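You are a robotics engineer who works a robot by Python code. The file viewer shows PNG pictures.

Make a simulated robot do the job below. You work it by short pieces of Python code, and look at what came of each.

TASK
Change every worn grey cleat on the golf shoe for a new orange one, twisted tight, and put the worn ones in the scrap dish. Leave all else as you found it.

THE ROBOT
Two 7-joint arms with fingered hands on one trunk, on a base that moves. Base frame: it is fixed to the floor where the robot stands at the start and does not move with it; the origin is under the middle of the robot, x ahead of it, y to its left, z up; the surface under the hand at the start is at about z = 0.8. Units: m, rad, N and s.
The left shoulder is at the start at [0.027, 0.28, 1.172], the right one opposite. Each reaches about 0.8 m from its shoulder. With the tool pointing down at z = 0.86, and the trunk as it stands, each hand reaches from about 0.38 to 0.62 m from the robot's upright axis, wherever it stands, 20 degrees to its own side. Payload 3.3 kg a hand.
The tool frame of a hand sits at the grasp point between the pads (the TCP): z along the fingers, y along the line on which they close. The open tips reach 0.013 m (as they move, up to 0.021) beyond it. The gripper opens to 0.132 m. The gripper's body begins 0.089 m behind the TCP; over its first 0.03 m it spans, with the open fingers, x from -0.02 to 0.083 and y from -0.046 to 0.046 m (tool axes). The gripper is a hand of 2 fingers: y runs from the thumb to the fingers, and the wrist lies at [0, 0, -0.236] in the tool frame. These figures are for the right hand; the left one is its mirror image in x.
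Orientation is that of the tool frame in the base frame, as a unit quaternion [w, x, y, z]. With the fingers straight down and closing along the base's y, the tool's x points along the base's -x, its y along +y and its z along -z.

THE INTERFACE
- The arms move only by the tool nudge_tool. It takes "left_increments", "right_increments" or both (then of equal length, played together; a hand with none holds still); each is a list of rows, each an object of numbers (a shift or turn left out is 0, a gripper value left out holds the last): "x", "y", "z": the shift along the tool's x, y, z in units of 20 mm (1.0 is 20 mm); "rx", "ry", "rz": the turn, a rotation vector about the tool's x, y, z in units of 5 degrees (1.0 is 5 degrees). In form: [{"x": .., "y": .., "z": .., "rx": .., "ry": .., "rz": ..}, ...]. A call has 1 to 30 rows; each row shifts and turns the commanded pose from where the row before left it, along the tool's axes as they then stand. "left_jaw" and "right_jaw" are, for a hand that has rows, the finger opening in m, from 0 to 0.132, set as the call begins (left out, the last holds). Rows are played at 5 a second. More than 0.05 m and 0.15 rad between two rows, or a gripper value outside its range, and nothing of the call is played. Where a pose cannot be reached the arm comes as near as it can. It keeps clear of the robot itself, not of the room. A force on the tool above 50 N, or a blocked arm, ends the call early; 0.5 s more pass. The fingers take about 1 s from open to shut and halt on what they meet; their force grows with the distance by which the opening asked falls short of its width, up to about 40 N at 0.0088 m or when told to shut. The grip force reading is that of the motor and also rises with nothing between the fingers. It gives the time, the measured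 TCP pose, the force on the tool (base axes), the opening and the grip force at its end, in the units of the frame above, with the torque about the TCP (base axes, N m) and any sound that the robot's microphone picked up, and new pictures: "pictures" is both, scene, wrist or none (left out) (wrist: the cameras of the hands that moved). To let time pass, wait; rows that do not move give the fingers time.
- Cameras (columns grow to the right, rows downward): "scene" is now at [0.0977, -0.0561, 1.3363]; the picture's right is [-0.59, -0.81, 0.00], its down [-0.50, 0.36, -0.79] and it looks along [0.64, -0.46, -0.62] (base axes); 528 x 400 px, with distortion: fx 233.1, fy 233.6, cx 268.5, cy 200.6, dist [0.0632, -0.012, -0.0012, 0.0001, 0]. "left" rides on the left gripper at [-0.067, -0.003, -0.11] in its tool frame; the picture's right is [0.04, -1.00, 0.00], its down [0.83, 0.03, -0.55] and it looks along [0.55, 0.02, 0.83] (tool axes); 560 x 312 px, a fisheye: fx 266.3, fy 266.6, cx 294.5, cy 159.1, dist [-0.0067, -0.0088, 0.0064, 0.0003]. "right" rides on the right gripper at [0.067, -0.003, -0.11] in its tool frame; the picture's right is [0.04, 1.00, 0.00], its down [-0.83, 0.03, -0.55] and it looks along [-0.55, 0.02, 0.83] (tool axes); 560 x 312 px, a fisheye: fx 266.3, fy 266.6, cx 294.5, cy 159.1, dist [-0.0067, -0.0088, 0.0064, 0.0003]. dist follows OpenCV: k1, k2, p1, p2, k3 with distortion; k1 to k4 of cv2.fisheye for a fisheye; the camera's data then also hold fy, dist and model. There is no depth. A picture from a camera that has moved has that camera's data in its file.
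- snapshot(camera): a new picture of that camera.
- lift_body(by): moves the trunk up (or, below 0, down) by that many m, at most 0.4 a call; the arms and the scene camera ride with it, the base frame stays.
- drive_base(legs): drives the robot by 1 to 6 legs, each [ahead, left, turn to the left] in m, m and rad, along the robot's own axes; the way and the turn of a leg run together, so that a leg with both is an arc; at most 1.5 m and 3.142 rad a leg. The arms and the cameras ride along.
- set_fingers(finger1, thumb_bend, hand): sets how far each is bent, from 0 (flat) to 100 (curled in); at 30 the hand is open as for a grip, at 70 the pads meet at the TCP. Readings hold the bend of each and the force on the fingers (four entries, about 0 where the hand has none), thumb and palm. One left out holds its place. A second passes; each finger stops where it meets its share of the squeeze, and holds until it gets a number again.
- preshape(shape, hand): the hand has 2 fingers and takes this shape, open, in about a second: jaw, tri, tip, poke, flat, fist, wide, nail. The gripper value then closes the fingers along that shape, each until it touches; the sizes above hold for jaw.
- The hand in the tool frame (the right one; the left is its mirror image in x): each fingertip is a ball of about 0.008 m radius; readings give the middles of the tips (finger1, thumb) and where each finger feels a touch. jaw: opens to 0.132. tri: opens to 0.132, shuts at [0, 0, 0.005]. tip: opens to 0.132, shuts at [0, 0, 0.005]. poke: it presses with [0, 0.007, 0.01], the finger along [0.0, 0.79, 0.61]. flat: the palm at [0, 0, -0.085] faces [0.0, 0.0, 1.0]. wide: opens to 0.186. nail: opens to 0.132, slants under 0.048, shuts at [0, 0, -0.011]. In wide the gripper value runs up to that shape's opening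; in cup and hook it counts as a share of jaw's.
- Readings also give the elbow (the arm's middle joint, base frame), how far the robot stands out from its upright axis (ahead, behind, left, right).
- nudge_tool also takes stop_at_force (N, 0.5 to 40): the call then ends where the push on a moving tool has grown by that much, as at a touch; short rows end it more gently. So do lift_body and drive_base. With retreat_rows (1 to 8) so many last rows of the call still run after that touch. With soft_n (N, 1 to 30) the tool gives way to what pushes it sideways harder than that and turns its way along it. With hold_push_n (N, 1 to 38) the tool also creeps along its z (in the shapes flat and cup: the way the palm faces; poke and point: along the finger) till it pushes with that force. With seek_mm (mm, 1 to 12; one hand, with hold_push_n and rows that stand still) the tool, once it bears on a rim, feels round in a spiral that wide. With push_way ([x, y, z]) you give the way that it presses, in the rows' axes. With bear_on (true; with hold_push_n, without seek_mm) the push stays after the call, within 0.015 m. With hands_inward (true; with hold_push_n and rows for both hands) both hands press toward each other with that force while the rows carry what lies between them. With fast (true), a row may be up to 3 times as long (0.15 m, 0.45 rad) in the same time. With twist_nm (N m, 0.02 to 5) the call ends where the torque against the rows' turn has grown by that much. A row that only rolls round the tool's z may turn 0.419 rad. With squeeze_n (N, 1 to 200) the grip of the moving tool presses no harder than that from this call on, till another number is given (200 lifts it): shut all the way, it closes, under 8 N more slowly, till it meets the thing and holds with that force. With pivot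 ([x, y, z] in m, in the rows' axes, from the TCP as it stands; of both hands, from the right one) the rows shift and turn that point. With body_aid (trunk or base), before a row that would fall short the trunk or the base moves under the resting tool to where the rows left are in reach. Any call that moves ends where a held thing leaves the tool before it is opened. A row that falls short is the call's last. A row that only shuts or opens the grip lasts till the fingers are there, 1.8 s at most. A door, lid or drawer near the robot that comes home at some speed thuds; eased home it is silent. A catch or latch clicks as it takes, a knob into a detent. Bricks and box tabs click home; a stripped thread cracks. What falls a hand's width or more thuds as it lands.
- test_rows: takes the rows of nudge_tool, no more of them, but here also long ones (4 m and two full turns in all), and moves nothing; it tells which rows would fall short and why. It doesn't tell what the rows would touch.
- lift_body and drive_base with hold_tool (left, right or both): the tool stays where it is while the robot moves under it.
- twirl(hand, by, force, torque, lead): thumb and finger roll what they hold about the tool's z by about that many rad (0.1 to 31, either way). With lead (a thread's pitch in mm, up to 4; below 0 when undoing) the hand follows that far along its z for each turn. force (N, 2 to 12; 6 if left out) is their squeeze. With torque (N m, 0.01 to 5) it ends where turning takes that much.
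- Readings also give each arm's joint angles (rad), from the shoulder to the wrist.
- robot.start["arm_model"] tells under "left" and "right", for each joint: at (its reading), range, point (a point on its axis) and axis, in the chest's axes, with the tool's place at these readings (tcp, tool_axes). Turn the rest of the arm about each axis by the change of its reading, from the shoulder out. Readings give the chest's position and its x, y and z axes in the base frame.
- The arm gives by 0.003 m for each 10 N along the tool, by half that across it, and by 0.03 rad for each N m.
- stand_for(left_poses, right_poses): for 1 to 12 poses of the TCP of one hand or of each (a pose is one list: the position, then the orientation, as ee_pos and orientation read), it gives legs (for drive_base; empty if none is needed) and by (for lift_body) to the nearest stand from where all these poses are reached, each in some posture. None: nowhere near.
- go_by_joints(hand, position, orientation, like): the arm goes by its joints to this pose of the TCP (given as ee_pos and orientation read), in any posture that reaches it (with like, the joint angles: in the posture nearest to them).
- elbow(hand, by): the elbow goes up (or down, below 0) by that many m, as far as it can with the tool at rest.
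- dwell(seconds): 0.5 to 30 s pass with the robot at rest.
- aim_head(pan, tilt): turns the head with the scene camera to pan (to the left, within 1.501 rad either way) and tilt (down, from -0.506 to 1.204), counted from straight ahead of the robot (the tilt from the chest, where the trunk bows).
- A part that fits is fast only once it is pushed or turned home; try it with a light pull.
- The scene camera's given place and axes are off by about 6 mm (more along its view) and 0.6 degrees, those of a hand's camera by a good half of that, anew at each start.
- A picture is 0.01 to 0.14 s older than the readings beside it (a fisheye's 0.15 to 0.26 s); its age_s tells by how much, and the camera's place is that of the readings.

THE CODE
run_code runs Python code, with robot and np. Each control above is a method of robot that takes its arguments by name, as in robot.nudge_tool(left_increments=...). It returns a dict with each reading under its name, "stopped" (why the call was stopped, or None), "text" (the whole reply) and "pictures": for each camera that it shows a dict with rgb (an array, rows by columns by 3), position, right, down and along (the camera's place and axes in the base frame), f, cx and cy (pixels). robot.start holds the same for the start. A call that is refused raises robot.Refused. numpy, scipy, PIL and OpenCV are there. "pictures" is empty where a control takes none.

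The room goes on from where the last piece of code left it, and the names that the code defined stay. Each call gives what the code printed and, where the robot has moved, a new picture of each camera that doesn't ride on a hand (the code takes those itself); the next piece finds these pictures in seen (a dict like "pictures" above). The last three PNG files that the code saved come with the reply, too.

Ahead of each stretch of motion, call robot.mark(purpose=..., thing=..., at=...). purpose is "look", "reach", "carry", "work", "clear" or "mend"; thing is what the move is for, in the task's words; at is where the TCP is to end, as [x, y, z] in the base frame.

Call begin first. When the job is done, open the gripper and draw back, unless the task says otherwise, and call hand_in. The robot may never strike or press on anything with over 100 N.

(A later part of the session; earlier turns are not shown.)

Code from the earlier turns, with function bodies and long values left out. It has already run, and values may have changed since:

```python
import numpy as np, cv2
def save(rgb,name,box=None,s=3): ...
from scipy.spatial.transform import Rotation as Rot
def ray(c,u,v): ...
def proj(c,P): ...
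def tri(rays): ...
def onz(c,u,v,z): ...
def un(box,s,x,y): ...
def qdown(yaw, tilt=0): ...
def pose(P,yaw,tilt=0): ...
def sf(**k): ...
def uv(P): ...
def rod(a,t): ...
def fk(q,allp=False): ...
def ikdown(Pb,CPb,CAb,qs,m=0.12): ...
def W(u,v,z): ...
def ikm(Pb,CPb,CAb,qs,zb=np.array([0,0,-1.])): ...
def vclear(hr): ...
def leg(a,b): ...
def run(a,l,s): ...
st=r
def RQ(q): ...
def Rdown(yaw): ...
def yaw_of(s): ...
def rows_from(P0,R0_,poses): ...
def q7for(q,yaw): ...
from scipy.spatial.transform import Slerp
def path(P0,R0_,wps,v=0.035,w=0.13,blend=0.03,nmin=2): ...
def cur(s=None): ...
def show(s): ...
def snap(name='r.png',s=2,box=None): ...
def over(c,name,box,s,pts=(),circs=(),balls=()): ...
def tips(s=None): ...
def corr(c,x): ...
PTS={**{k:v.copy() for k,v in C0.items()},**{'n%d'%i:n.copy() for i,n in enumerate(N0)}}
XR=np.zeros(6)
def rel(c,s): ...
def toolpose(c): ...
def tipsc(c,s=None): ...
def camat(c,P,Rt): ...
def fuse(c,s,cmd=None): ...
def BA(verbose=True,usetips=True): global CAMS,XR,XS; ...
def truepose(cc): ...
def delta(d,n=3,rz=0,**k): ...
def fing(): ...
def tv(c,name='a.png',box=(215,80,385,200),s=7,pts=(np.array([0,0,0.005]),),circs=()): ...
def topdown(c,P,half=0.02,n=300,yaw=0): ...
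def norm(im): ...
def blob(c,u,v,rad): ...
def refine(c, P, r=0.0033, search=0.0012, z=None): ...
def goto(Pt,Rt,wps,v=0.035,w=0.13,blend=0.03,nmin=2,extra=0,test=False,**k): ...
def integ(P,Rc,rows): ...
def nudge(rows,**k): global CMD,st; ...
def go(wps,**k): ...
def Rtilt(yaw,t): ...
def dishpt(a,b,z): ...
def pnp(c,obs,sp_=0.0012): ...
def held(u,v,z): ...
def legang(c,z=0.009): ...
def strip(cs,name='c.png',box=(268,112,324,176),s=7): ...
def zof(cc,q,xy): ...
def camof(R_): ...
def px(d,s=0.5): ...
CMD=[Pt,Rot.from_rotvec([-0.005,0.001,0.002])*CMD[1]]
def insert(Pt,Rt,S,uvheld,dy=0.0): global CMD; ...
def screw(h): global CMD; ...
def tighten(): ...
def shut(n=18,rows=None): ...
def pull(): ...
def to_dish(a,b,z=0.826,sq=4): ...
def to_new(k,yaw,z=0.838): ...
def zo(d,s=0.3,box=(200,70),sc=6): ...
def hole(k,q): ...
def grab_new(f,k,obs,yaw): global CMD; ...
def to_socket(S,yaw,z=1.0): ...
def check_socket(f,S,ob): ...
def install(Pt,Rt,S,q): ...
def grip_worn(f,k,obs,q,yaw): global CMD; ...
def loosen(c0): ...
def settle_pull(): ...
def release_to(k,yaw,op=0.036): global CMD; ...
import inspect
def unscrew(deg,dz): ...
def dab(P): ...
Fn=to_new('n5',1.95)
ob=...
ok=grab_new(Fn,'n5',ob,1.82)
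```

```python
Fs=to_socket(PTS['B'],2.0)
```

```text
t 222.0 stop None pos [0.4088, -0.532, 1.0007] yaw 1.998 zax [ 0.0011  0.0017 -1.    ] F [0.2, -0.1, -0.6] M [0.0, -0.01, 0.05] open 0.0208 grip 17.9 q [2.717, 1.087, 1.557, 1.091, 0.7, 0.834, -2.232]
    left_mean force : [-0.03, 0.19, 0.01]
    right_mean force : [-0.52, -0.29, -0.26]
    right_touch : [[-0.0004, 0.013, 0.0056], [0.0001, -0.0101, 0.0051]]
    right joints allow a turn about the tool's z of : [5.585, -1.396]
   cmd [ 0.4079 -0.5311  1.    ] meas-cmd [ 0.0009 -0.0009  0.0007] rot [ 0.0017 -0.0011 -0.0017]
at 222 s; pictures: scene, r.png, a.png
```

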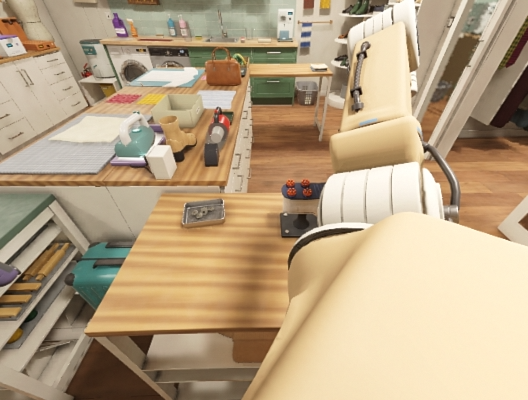

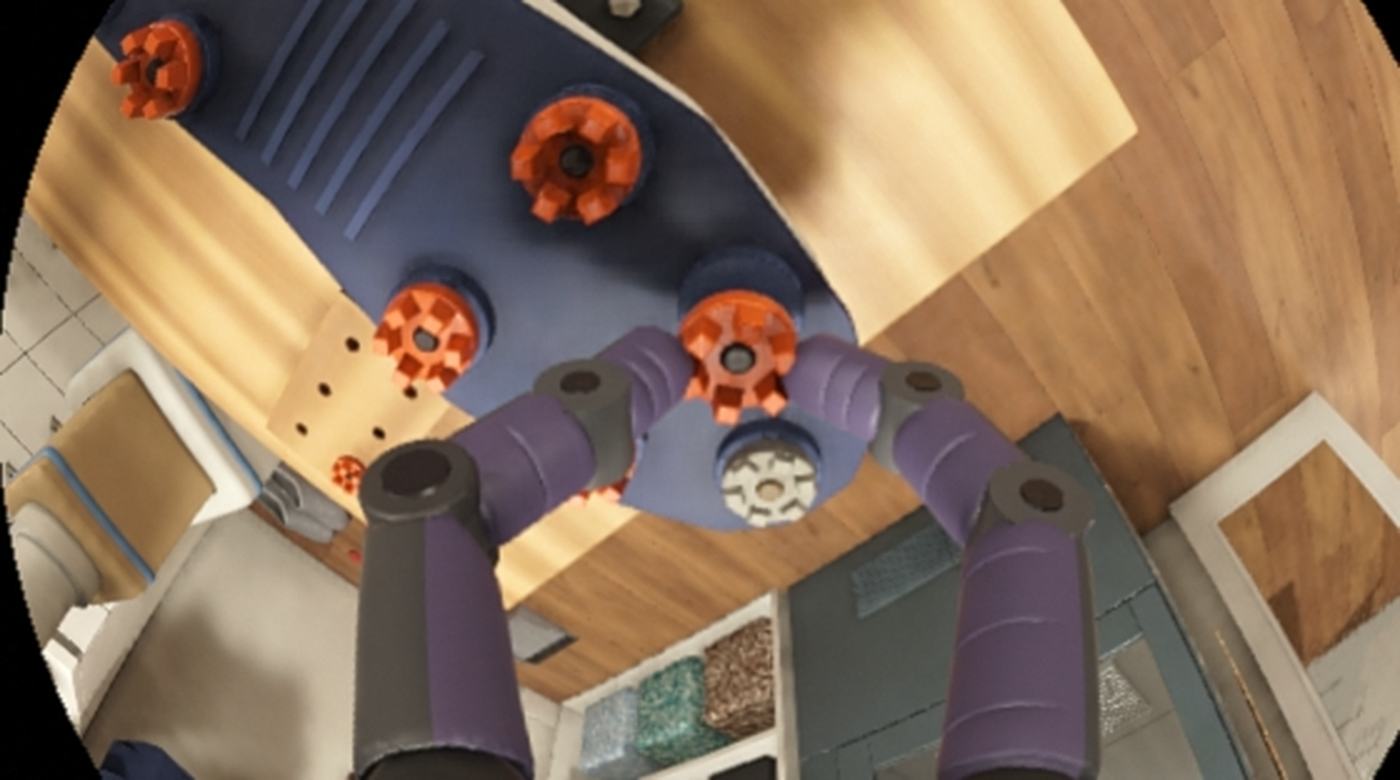

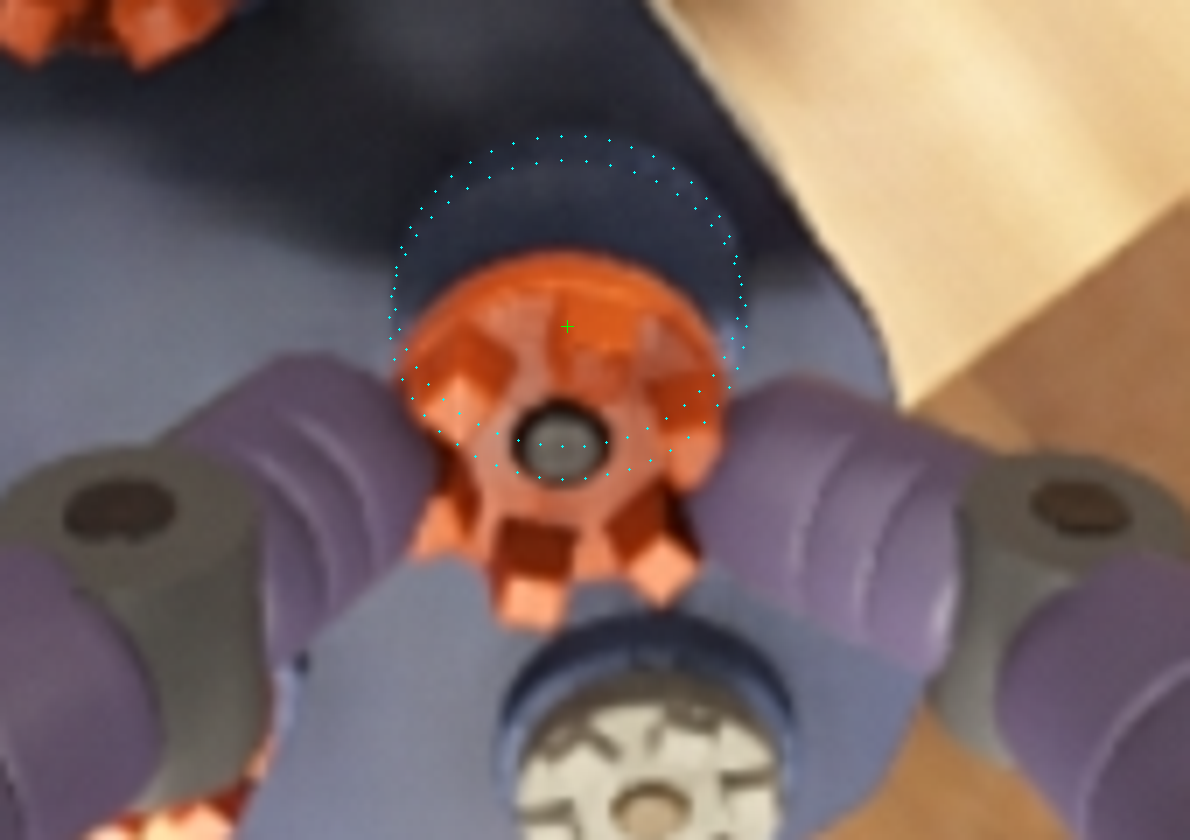

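```python
print({k:np.round(uv(v),4) for k,v in PTS.items() if k[0]!='n'})
cc=corr(Fs,XR)
for k in PTS:
    if k[0]!='n': print(k,(proj(cc,PTS[k])+0.5)*2.5)
Pt,Rt=check_socket(Fs,PTS['B'],px({'C':(576,161),'D':(425,341),'A':(770,490)},0.35))
```

```text
{'A': array([ 0.527 , -0.327 ,  0.9772]), 'B': array([ 0.5685, -0.354 ,  0.9768]), 'o1': array([ 0.5682, -0.298 ,  0.9777]), 'C': array([ 0.6203, -0.3557,  0.9767]), 'D': array([ 0.62  , -0.2957,  0.977 ]), 'o2': array([ 0.7291, -0.3498,  0.9764]), 'E': array([ 0.7284, -0.2995,  0.9764]), 'F': array([ 0.7781, -0.3486,  0.9764]), 'o3': array([ 0.7778, -0.3002,  0.9762]), 'Eb': array([ 0.7282, -0.2999,  0.9779])}
A [[771.4006 490.969 ]]
B [[740.4573 328.5545]]
o1 [[584.6484 461.5042]]
C [[576.4686 163.7226]]
D [[425.4242 341.3584]]
o2 [[239.3174 -99.2077]]
E [[155.0477  73.3188]]
F [[ 141.9486 -176.1849]]
o3 [[ 71.9697 -17.488 ]]
Eb [[152.1774  73.6831]]
pnp res [-0.4  1.1 -0.5 -1.2  1.  -0.1]
[ 0.4084 -0.5307  1.0007] [0.0005 0.0004 0.0007] [ 0.0008  0.0016 -1.    ]
at 222 s; pictures: a.png
```

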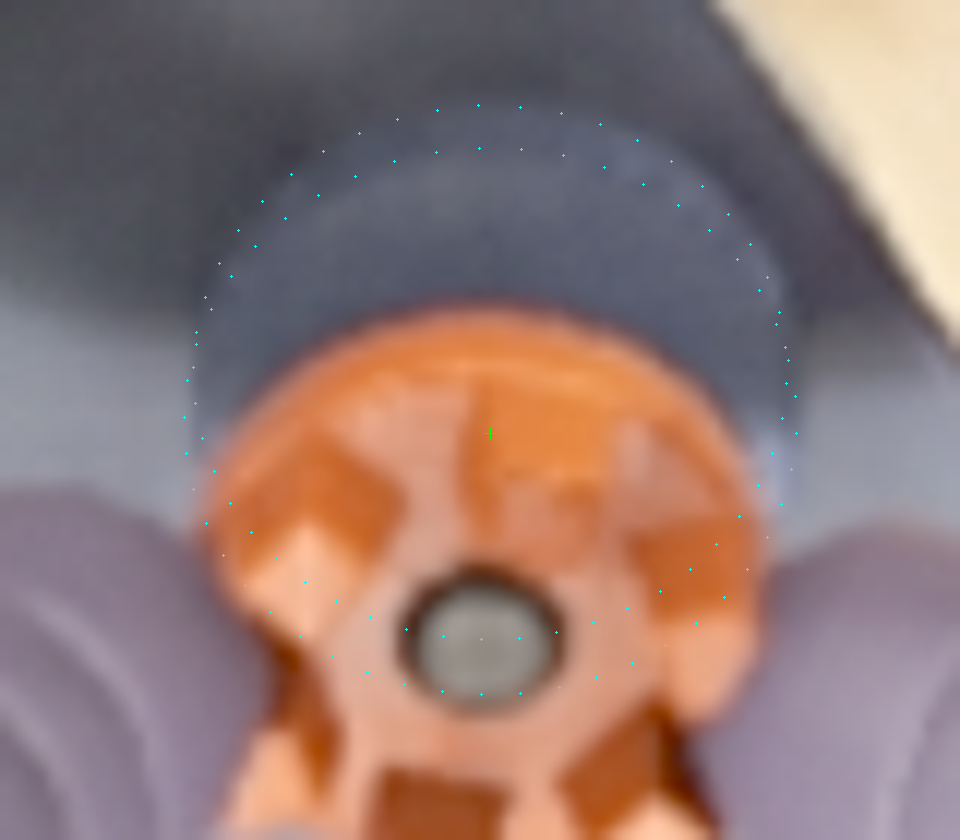

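```python
install(Pt,Rt,PTS['B'],(562,450))
```

```text
held [0.     0.0002 0.009 ] corr [-0.0003 -0.0003  0.    ]
t 223.7 stop stopped in row 3 (right hand): the force on the tool changed by as much as was asked; the commanded pose now lies on the row's line, as far along as the tool got pos [0.4091, -0.5325, 0.9869] yaw 1.998 zax [-0.0006  0.0028 -1.    ] F [0.2, 2.9, 0.4] M [0.02, -0.01, 0.01] open 0.0208 grip 17.9 q [2.688, 1.117, 1.585, 1.075, 0.689, 0.819, -2.234]
    right_touch : [[-0.0004, 0.012, 0.005], [0.0004, -0.0122, 0.0042]]
    right joints allow a turn about the tool's z of : [5.585, -1.396]
    stopped in row 3 (right hand) : the force on the tool changed by as much as was asked; the commanded pose now lies on the row's line, as far along as the tool got
   cmd [ 0.4076 -0.5314  0.9858] meas-cmd [ 0.0015 -0.0011  0.0011] rot [ 0.0028  0.0006 -0.0017]
t 228.7 stop stopped in row 23 (right hand): the torque grew by the amount asked; the commanded pose is now the measured one pos [0.4086, -0.5319, 0.9861] yaw -2.607 zax [ 0.0014  0.0025 -1.    ] F [-2.7, -0.5, 0.2] M [0.01, 0.04, -0.02] open 0.0208 grip 18.0 q [2.971, 1.091, 1.688, 1.164, 0.126, 0.874, 1.97]
    right_touch : [[-0.0002, 0.0125, 0.005], [0.0007, -0.0113, 0.005]]
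    right joints allow a turn about the tool's z of : [1.047, -6.109]
    stopped in row 23 (right hand) : the torque grew by the amount asked; the commanded pose is now the measured one
   cmd [ 0.4076 -0.5314  0.9862] meas-cmd [ 0.001  -0.0005 -0.0001] rot [ 0.0018 -0.0023  0.7599]
turned 263.86407249498353
t 230.3 stop None pos [0.4081, -0.532, 0.9864] yaw -2.883 zax [ 0.0003 -0.002  -1.    ] F [-4.0, -0.7, -0.8] M [-0.02, 0.01, 0.31] open 0.0204 grip 24.3 q [2.901, 1.082, 1.658, 1.162, 0.272, 0.864, 2.351]
    left_mean force : [0.01, 0.24, 0.1]
    right_mean force : [-3.78, -0.66, -0.32]
    right_touch : [[0.0008, 0.0132, 0.0047], [0.0011, -0.0124, 0.0049]]
    right joints allow a turn about the tool's z of : [0.698, -6.283]
   cmd [ 0.4086 -0.5319  0.9861] meas-cmd [-0.0005 -0.0001  0.0003] rot [-0.0045  0.0011  0.0207]
{'bend': [65.0, 64.0], 'finger forces': [21.3, 0.0, 0.0, 0.0, 25.9, 0.0], 'fingertips': [[-0.0001, 0.0171, 0.0049], [0.0002, -0.0168, 0.0035]], 'touch': [[0.0008, 0.0132, 0.0047], [0.0011, -0.0124, 0.0049]]}
at 230 s; pictures: scene, b.png, r.png, c.png
```

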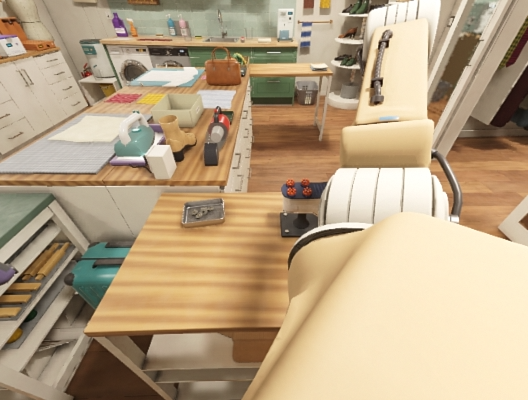

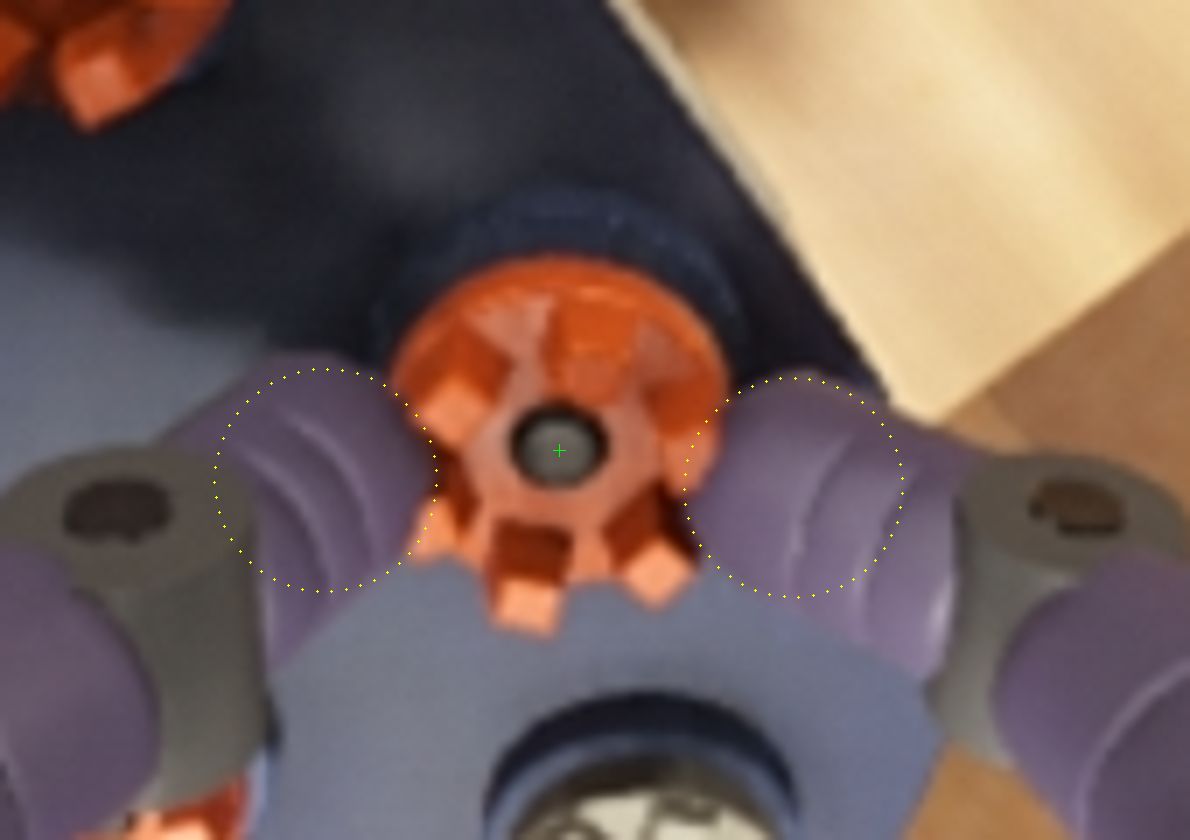

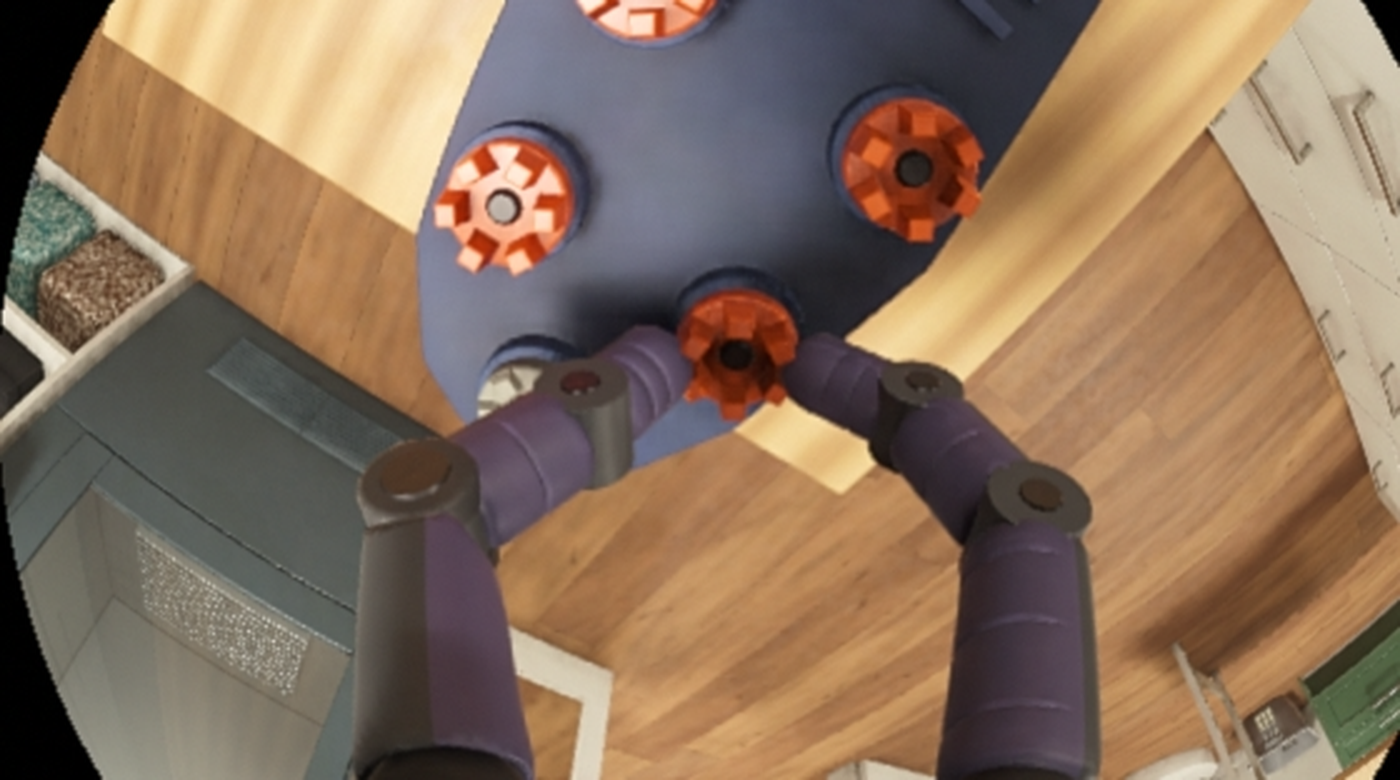

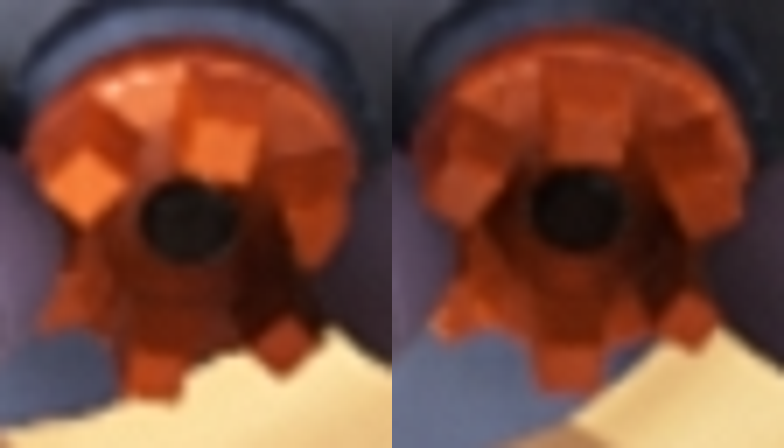

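```python
c1=snap('r.png',2.5)
nudge([{'rz':0.5},{'rz':0.45},{},{}],squeeze_n=25,twist_nm=0.14);fing()
c2=snap('r.png',2.5);strip([c1,c2])
```

```text
t 231.2 stop None pos [0.4047, -0.5323, 0.9864] yaw -2.969 zax [ 0.004   0.0003 -1.    ] F [-4.7, -0.6, -0.8] M [-0.03, 0.05, 0.26] open 0.0205 grip 25.2 q [2.885, 1.091, 1.642, 1.148, 0.323, 0.866, 2.47]
    left_mean force : [0.33, -0.1, 0.37]
    right_mean force : [-5.04, -0.08, -0.66]
    right_touch : [[0.001, 0.0115, 0.0054], [0.0013, -0.0121, 0.0051]]
    right joints allow a turn about the tool's z of : [0.524, -6.283]
   cmd [ 0.4086 -0.5319  0.9861] meas-cmd [-0.0039 -0.0004  0.0003] rot [-0.0022 -0.0026  0.0173]
{'bend': [65.0, 64.0], 'finger forces': [19.6, 0.0, 0.1, 0.0, 24.5, 0.0], 'fingertips': [[-0.0001, 0.0171, 0.0049], [0.0002, -0.0168, 0.0035]], 'touch': [[0.001, 0.0115, 0.0054], [0.0013, -0.0121, 0.0051]]}
at 231 s; pictures: scene, r.png, c.png
```

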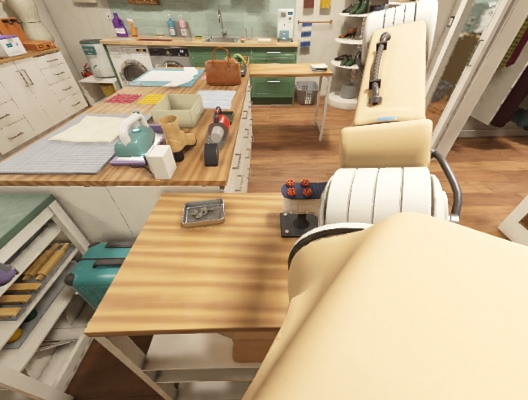

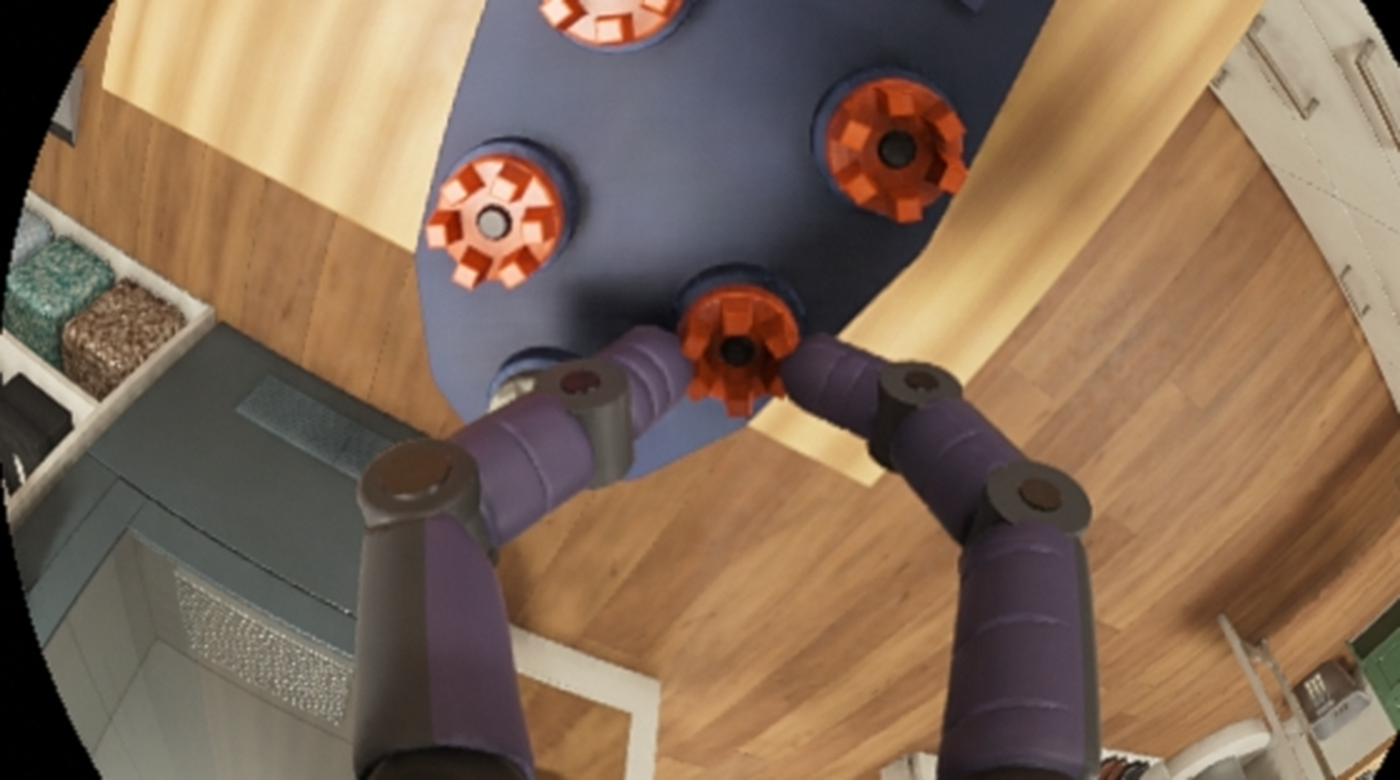

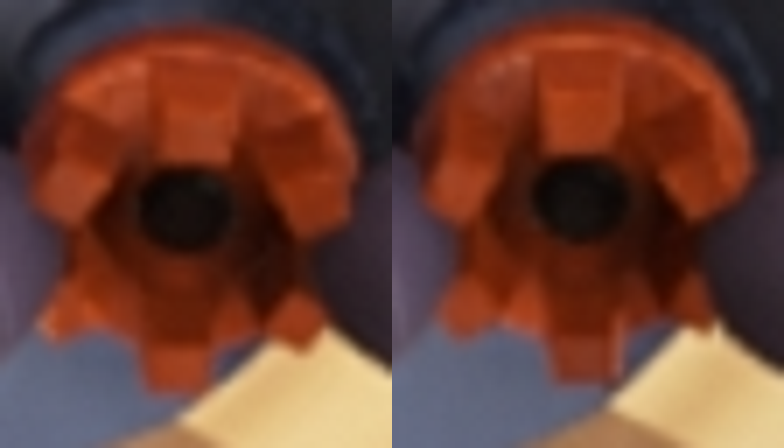

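```python
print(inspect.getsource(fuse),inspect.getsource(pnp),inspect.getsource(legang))
c=snap('r.png',2.5)
print(c['position'],c1['position'],c2['position'])
s2=robot.dwell(seconds=0.5) if False else None
f=fuse(c,st,CMD[0])
Pt,Rt,cc=pnp(f,px({'o1':(493,223),'C':(896,149),'B':(737,350)},0.3),0.003);print(Pt,Pt-CMD[0],Rt.apply([0,0,1]))
tv(c,pts=[np.array([0,0,0.009])])
```

```text
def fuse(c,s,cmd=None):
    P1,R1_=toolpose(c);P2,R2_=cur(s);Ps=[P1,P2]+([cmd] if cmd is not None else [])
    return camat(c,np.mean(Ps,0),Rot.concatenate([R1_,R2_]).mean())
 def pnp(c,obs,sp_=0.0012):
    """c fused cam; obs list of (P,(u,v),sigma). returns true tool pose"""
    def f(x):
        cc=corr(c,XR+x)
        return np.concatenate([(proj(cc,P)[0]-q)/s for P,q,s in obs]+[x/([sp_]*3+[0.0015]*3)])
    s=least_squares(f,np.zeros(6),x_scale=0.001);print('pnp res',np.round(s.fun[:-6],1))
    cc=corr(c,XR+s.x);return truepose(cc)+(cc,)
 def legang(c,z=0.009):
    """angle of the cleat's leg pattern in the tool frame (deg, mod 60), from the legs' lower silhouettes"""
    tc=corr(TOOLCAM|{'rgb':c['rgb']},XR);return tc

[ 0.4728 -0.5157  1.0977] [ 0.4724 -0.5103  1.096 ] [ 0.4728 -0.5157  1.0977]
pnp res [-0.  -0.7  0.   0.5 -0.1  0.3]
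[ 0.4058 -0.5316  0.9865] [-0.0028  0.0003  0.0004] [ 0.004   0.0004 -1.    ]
at 231 s; pictures: r.png, a.png
```

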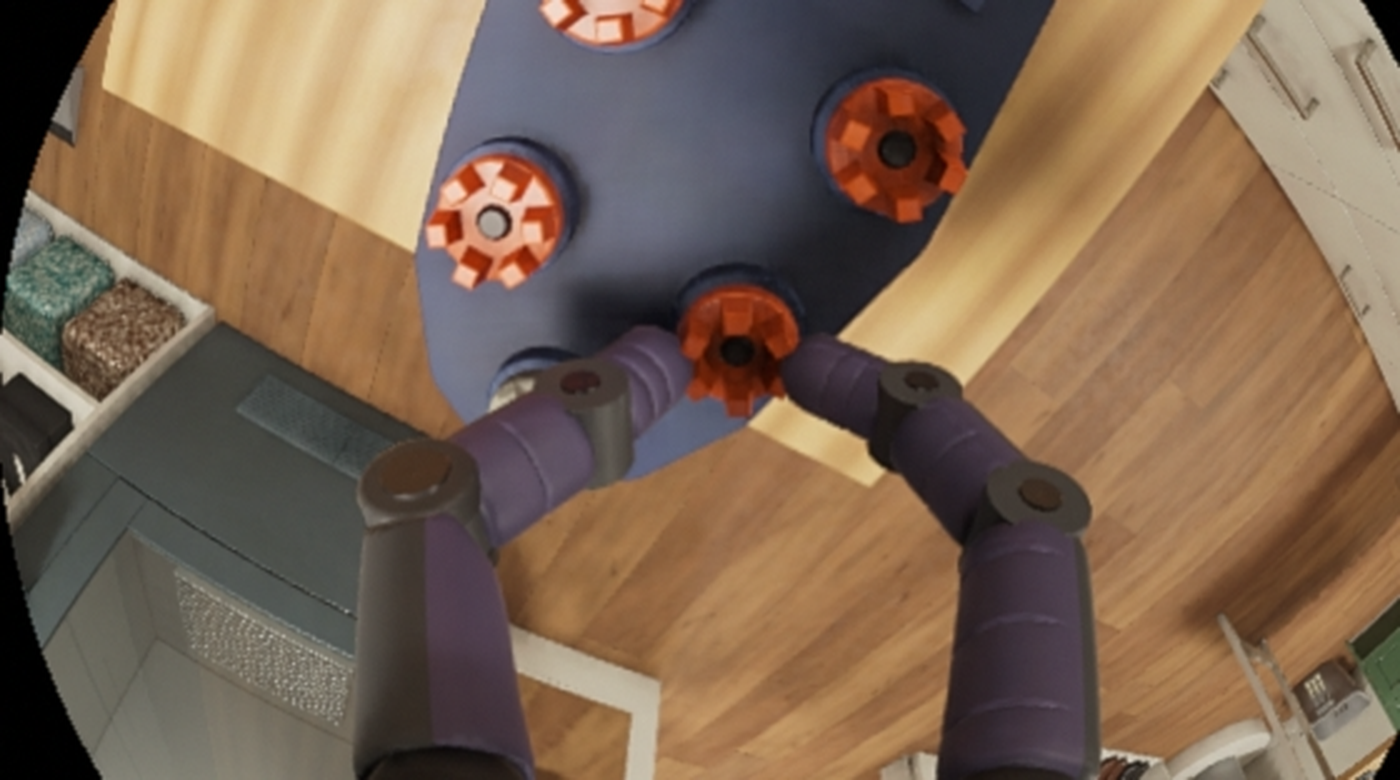

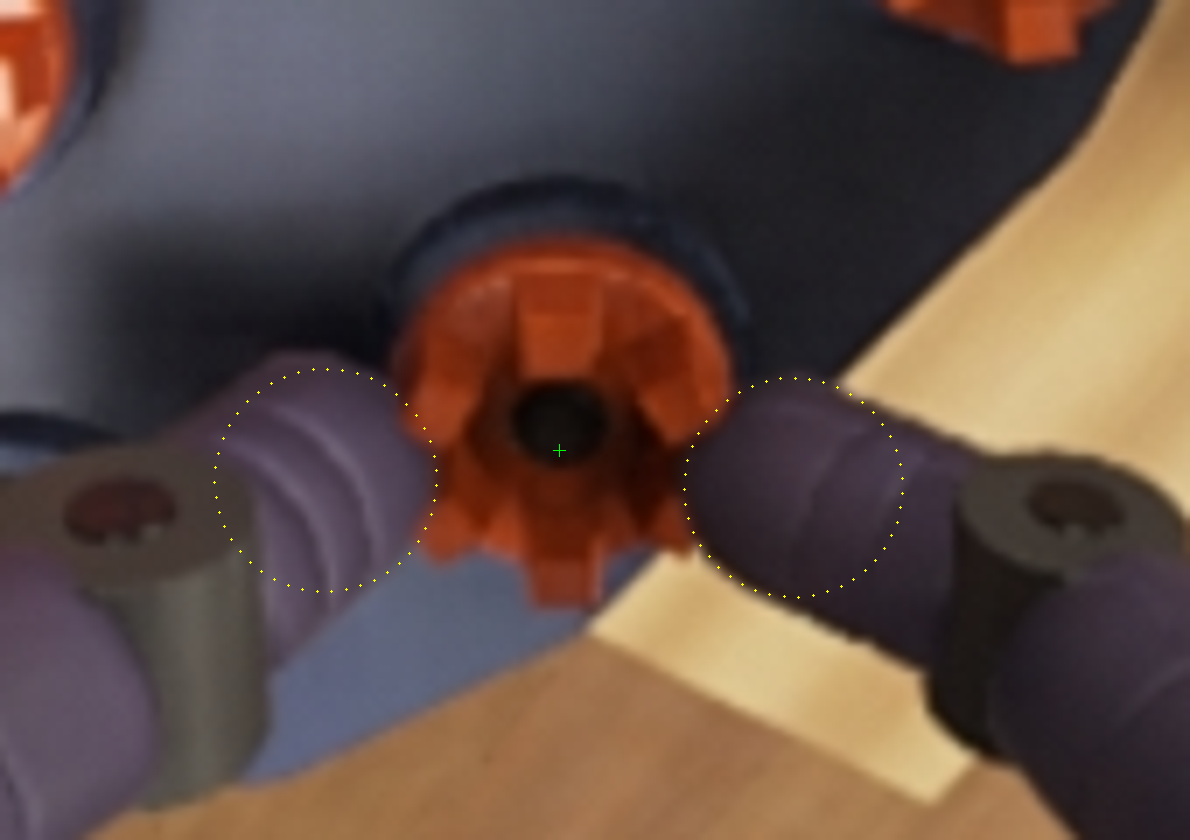

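```python
nudge([{'x':0.04,'z':0.03},{'x':0.035,'z':0.02,'rz':0.3},{'rz':0.4},{},{}],squeeze_n=32,twist_nm=0.17);fing()
c3=snap('r.png',2.5);tv(c3,pts=[np.array([0,0,0.009])]);strip([c2,c3])
```

```text
t 232.3 stop None pos [0.4073, -0.5315, 0.987] yaw -3.038 zax [ 0.0002 -0.004  -1.    ] F [-6.1, -0.9, 3.9] M [0.05, 0.03, 0.17] open 0.0207 grip 32.1 q [2.892, 1.086, 1.651, 1.162, 0.295, 0.859, 2.517]
    left_mean force : [0.04, -0.07, -0.3]
    right_mean force : [-6.22, -0.03, 3.27]
    right_touch : [[0.0007, 0.0111, 0.0045], [-0.0011, -0.0119, 0.0054]]
    right joints allow a turn about the tool's z of : [0.524, -6.283]
   cmd [ 0.4101 -0.5317  0.9851] meas-cmd [-0.0028  0.0002  0.0019] rot [-0.0065  0.0012  0.0101]
{'bend': [65.0, 64.0], 'finger forces': [28.1, 0.0, 0.0, 0.0, 28.2, 0.0], 'fingertips': [[-0.0001, 0.0171, 0.0049], [0.0002, -0.0168, 0.0035]], 'touch': [[0.0007, 0.0111, 0.0045], [-0.0011, -0.0119, 0.0054]]}
at 232 s; pictures: scene, r.png, a.png, c.png
```

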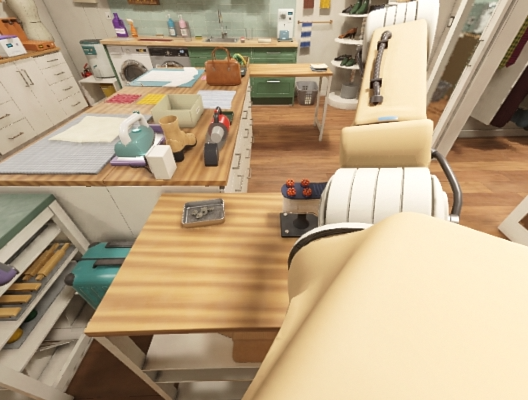

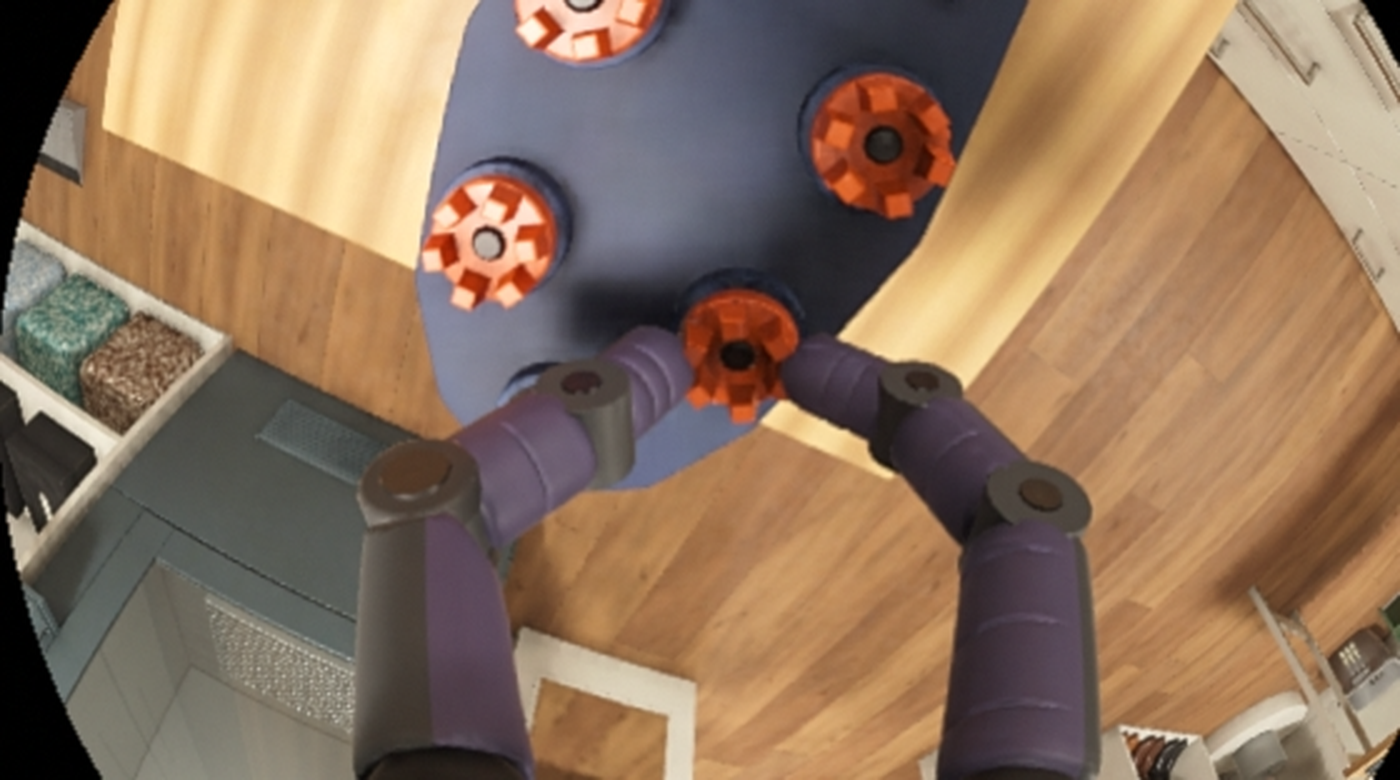

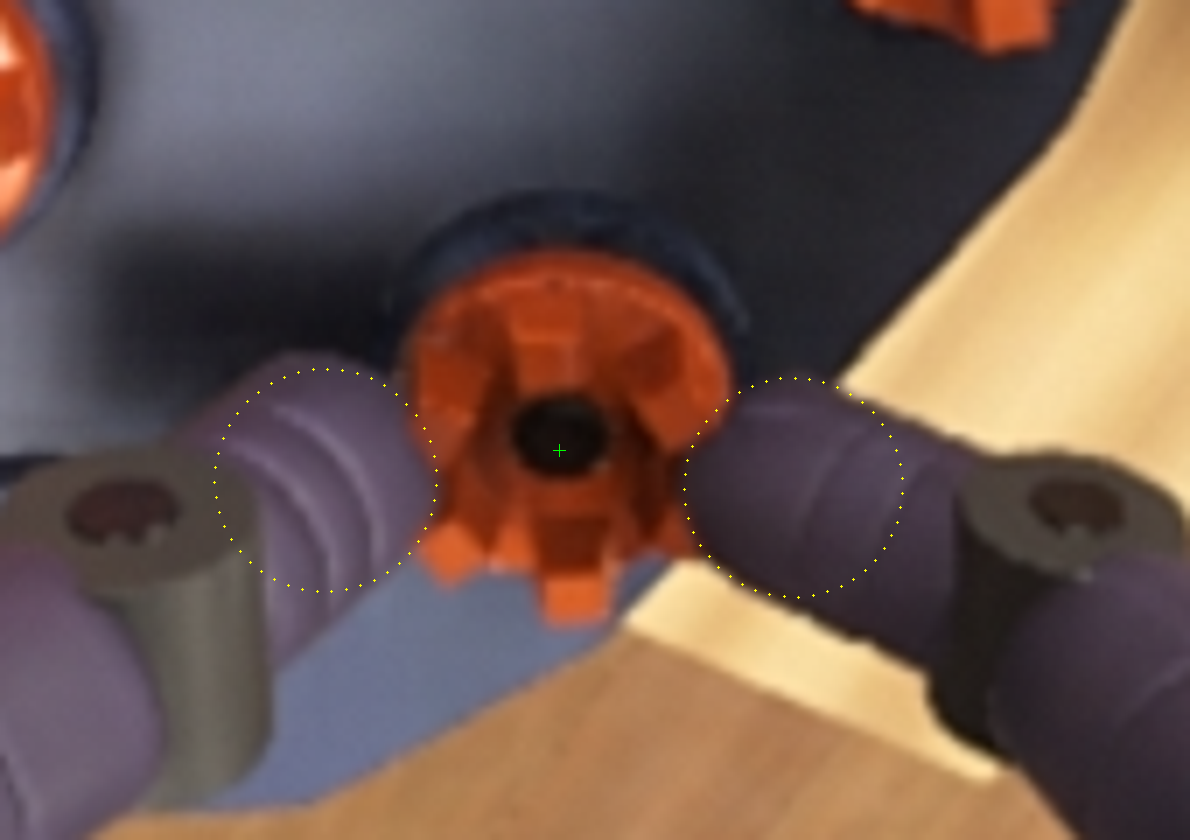

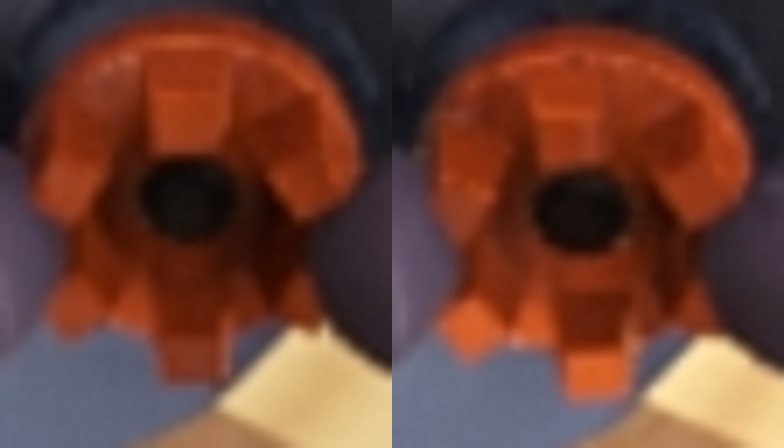

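```python
nudge([{'x':-0.04,'rz':0.8},{'x':-0.03,'rz':0.8},{}],squeeze_n=30,twist_nm=0.25);fing()
c4=snap('r.png',2.5);strip([c3,c4])
```

```text
t 233.1 stop None pos [0.4085, -0.5318, 0.9866] yaw 3.114 zax [ 0.006  -0.0021 -1.    ] F [-2.0, 2.1, 4.2] M [0.03, 0.0, 0.35] open 0.0209 grip 30.0 q [2.923, 1.093, 1.662, 1.154, 0.239, 0.873, 2.613]
    right_touch : [[-0.0004, 0.0116, 0.006], [0.0003, -0.0114, 0.0047]]
    right joints allow a turn about the tool's z of : [0.349, -6.283]
   cmd [ 0.4087 -0.5318  0.9851] meas-cmd [-0.0002 -0.      0.0015] rot [-0.0046 -0.0046  0.0177]
{'bend': [65.0, 64.0], 'finger forces': [28.1, 0.1, 0.0, 0.0, 30.6, 0.0], 'fingertips': [[-0.0001, 0.0171, 0.0049], [-0.0002, -0.0158, 0.0041]], 'touch': [[-0.0004, 0.0116, 0.006], [0.0003, -0.0114, 0.0047]]}
at 233 s; pictures: scene, r.png, c.png
```

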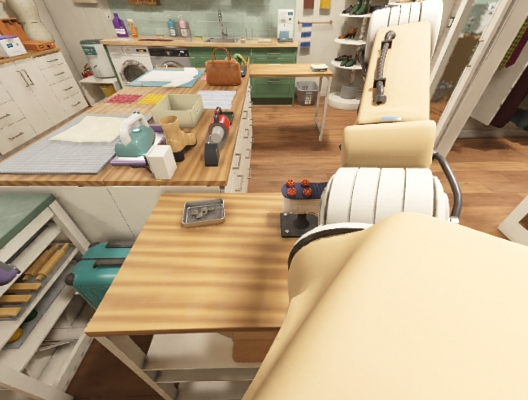

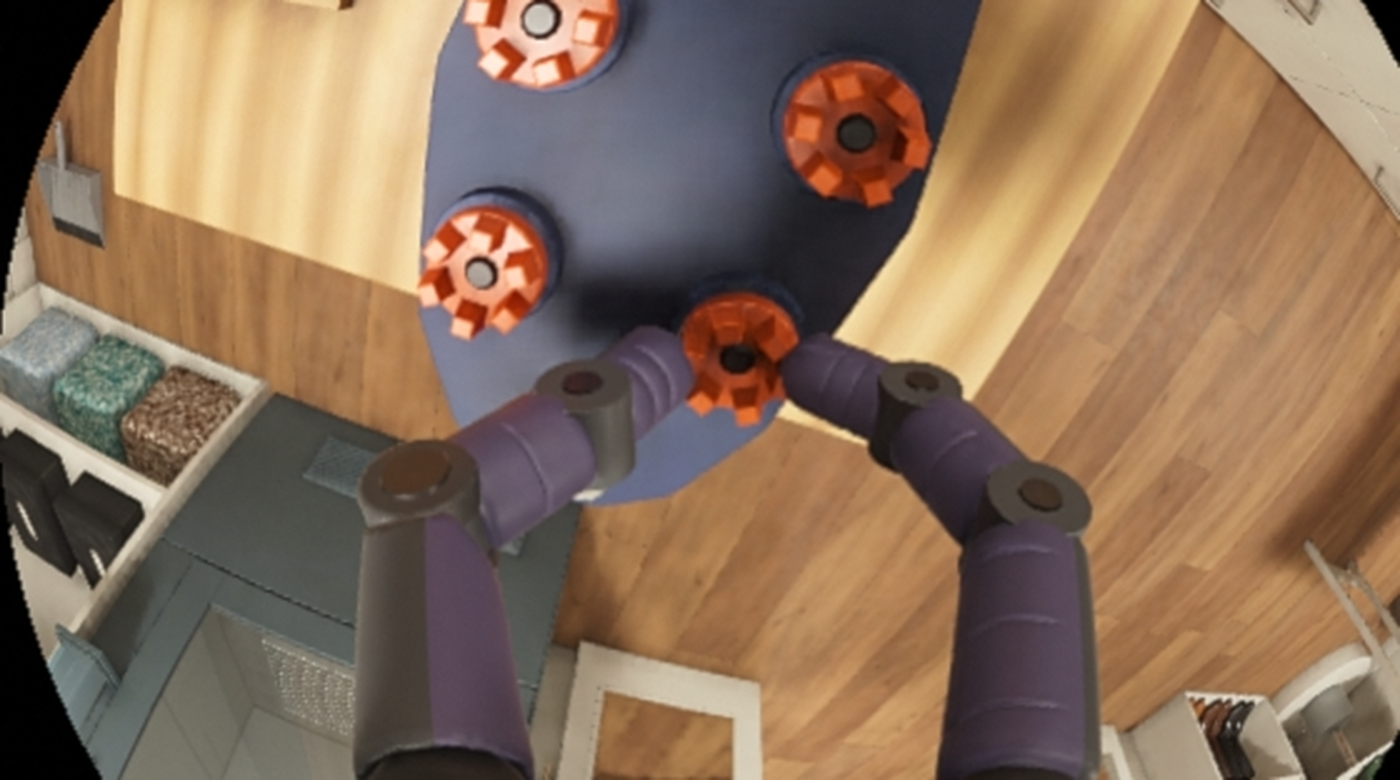

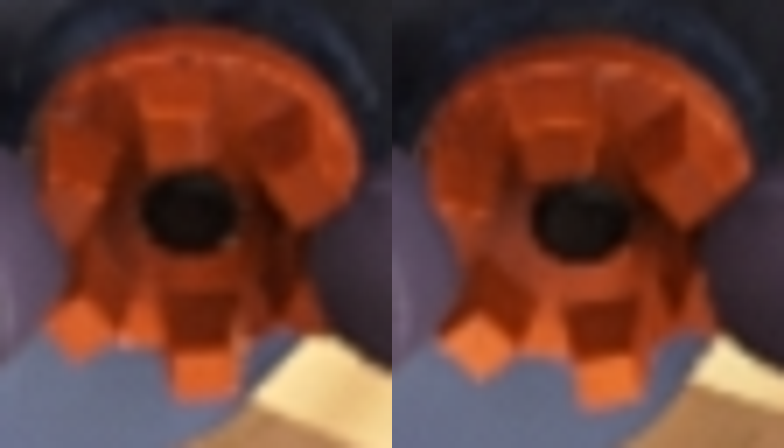

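```python
Fw=release_to('A',-3.19,0.034)
```

```text
t 234.4 stop None pos [0.4071, -0.5319, 0.985] yaw 3.114 zax [ 0.006  -0.0001 -1.    ] F [0.1, -0.2, 0.8] M [0.01, 0.01, -0.03] open 0.0335 grip 0.1 q [2.927, 1.094, 1.66, 1.154, 0.237, 0.873, 2.609]
    right joints allow a turn about the tool's z of : [0.349, -6.283]
   cmd [ 0.4087 -0.5318  0.9851] meas-cmd [-0.0016 -0.0001 -0.0001] rot [-0.0026 -0.0046  0.009 ]
t 236.5 stop None pos [0.3776, -0.4909, 0.9847] yaw 3.102 zax [ 0.0039 -0.0061 -1.    ] F [-0.3, -0.5, 0.1] M [0.0, 0.02, -0.01] open 0.0332 grip 0.2 q [2.965, 1.103, 1.395, 1.185, 0.517, 0.801, 2.7]
    left_mean force : [0.16, 0.16, -0.12]
    right_mean force : [-0.09, -0.32, -0.39]
    right joints allow a turn about the tool's z of : [0.175, -6.283]
   cmd [ 0.3786 -0.4913  0.9848] meas-cmd [-0.001   0.0004 -0.0001] rot [-0.0061 -0.0039  0.0084]
{'bend': [60.0, 60.0], 'finger forces': [0.0, 0.1, 0.0, 0.0, 0.1, 0.0], 'fingertips': [[-0.0005, 0.0245, 0.0053], [-0.0001, -0.0263, 0.005]]}
at 237 s; pictures: scene, r.png, a.png
```

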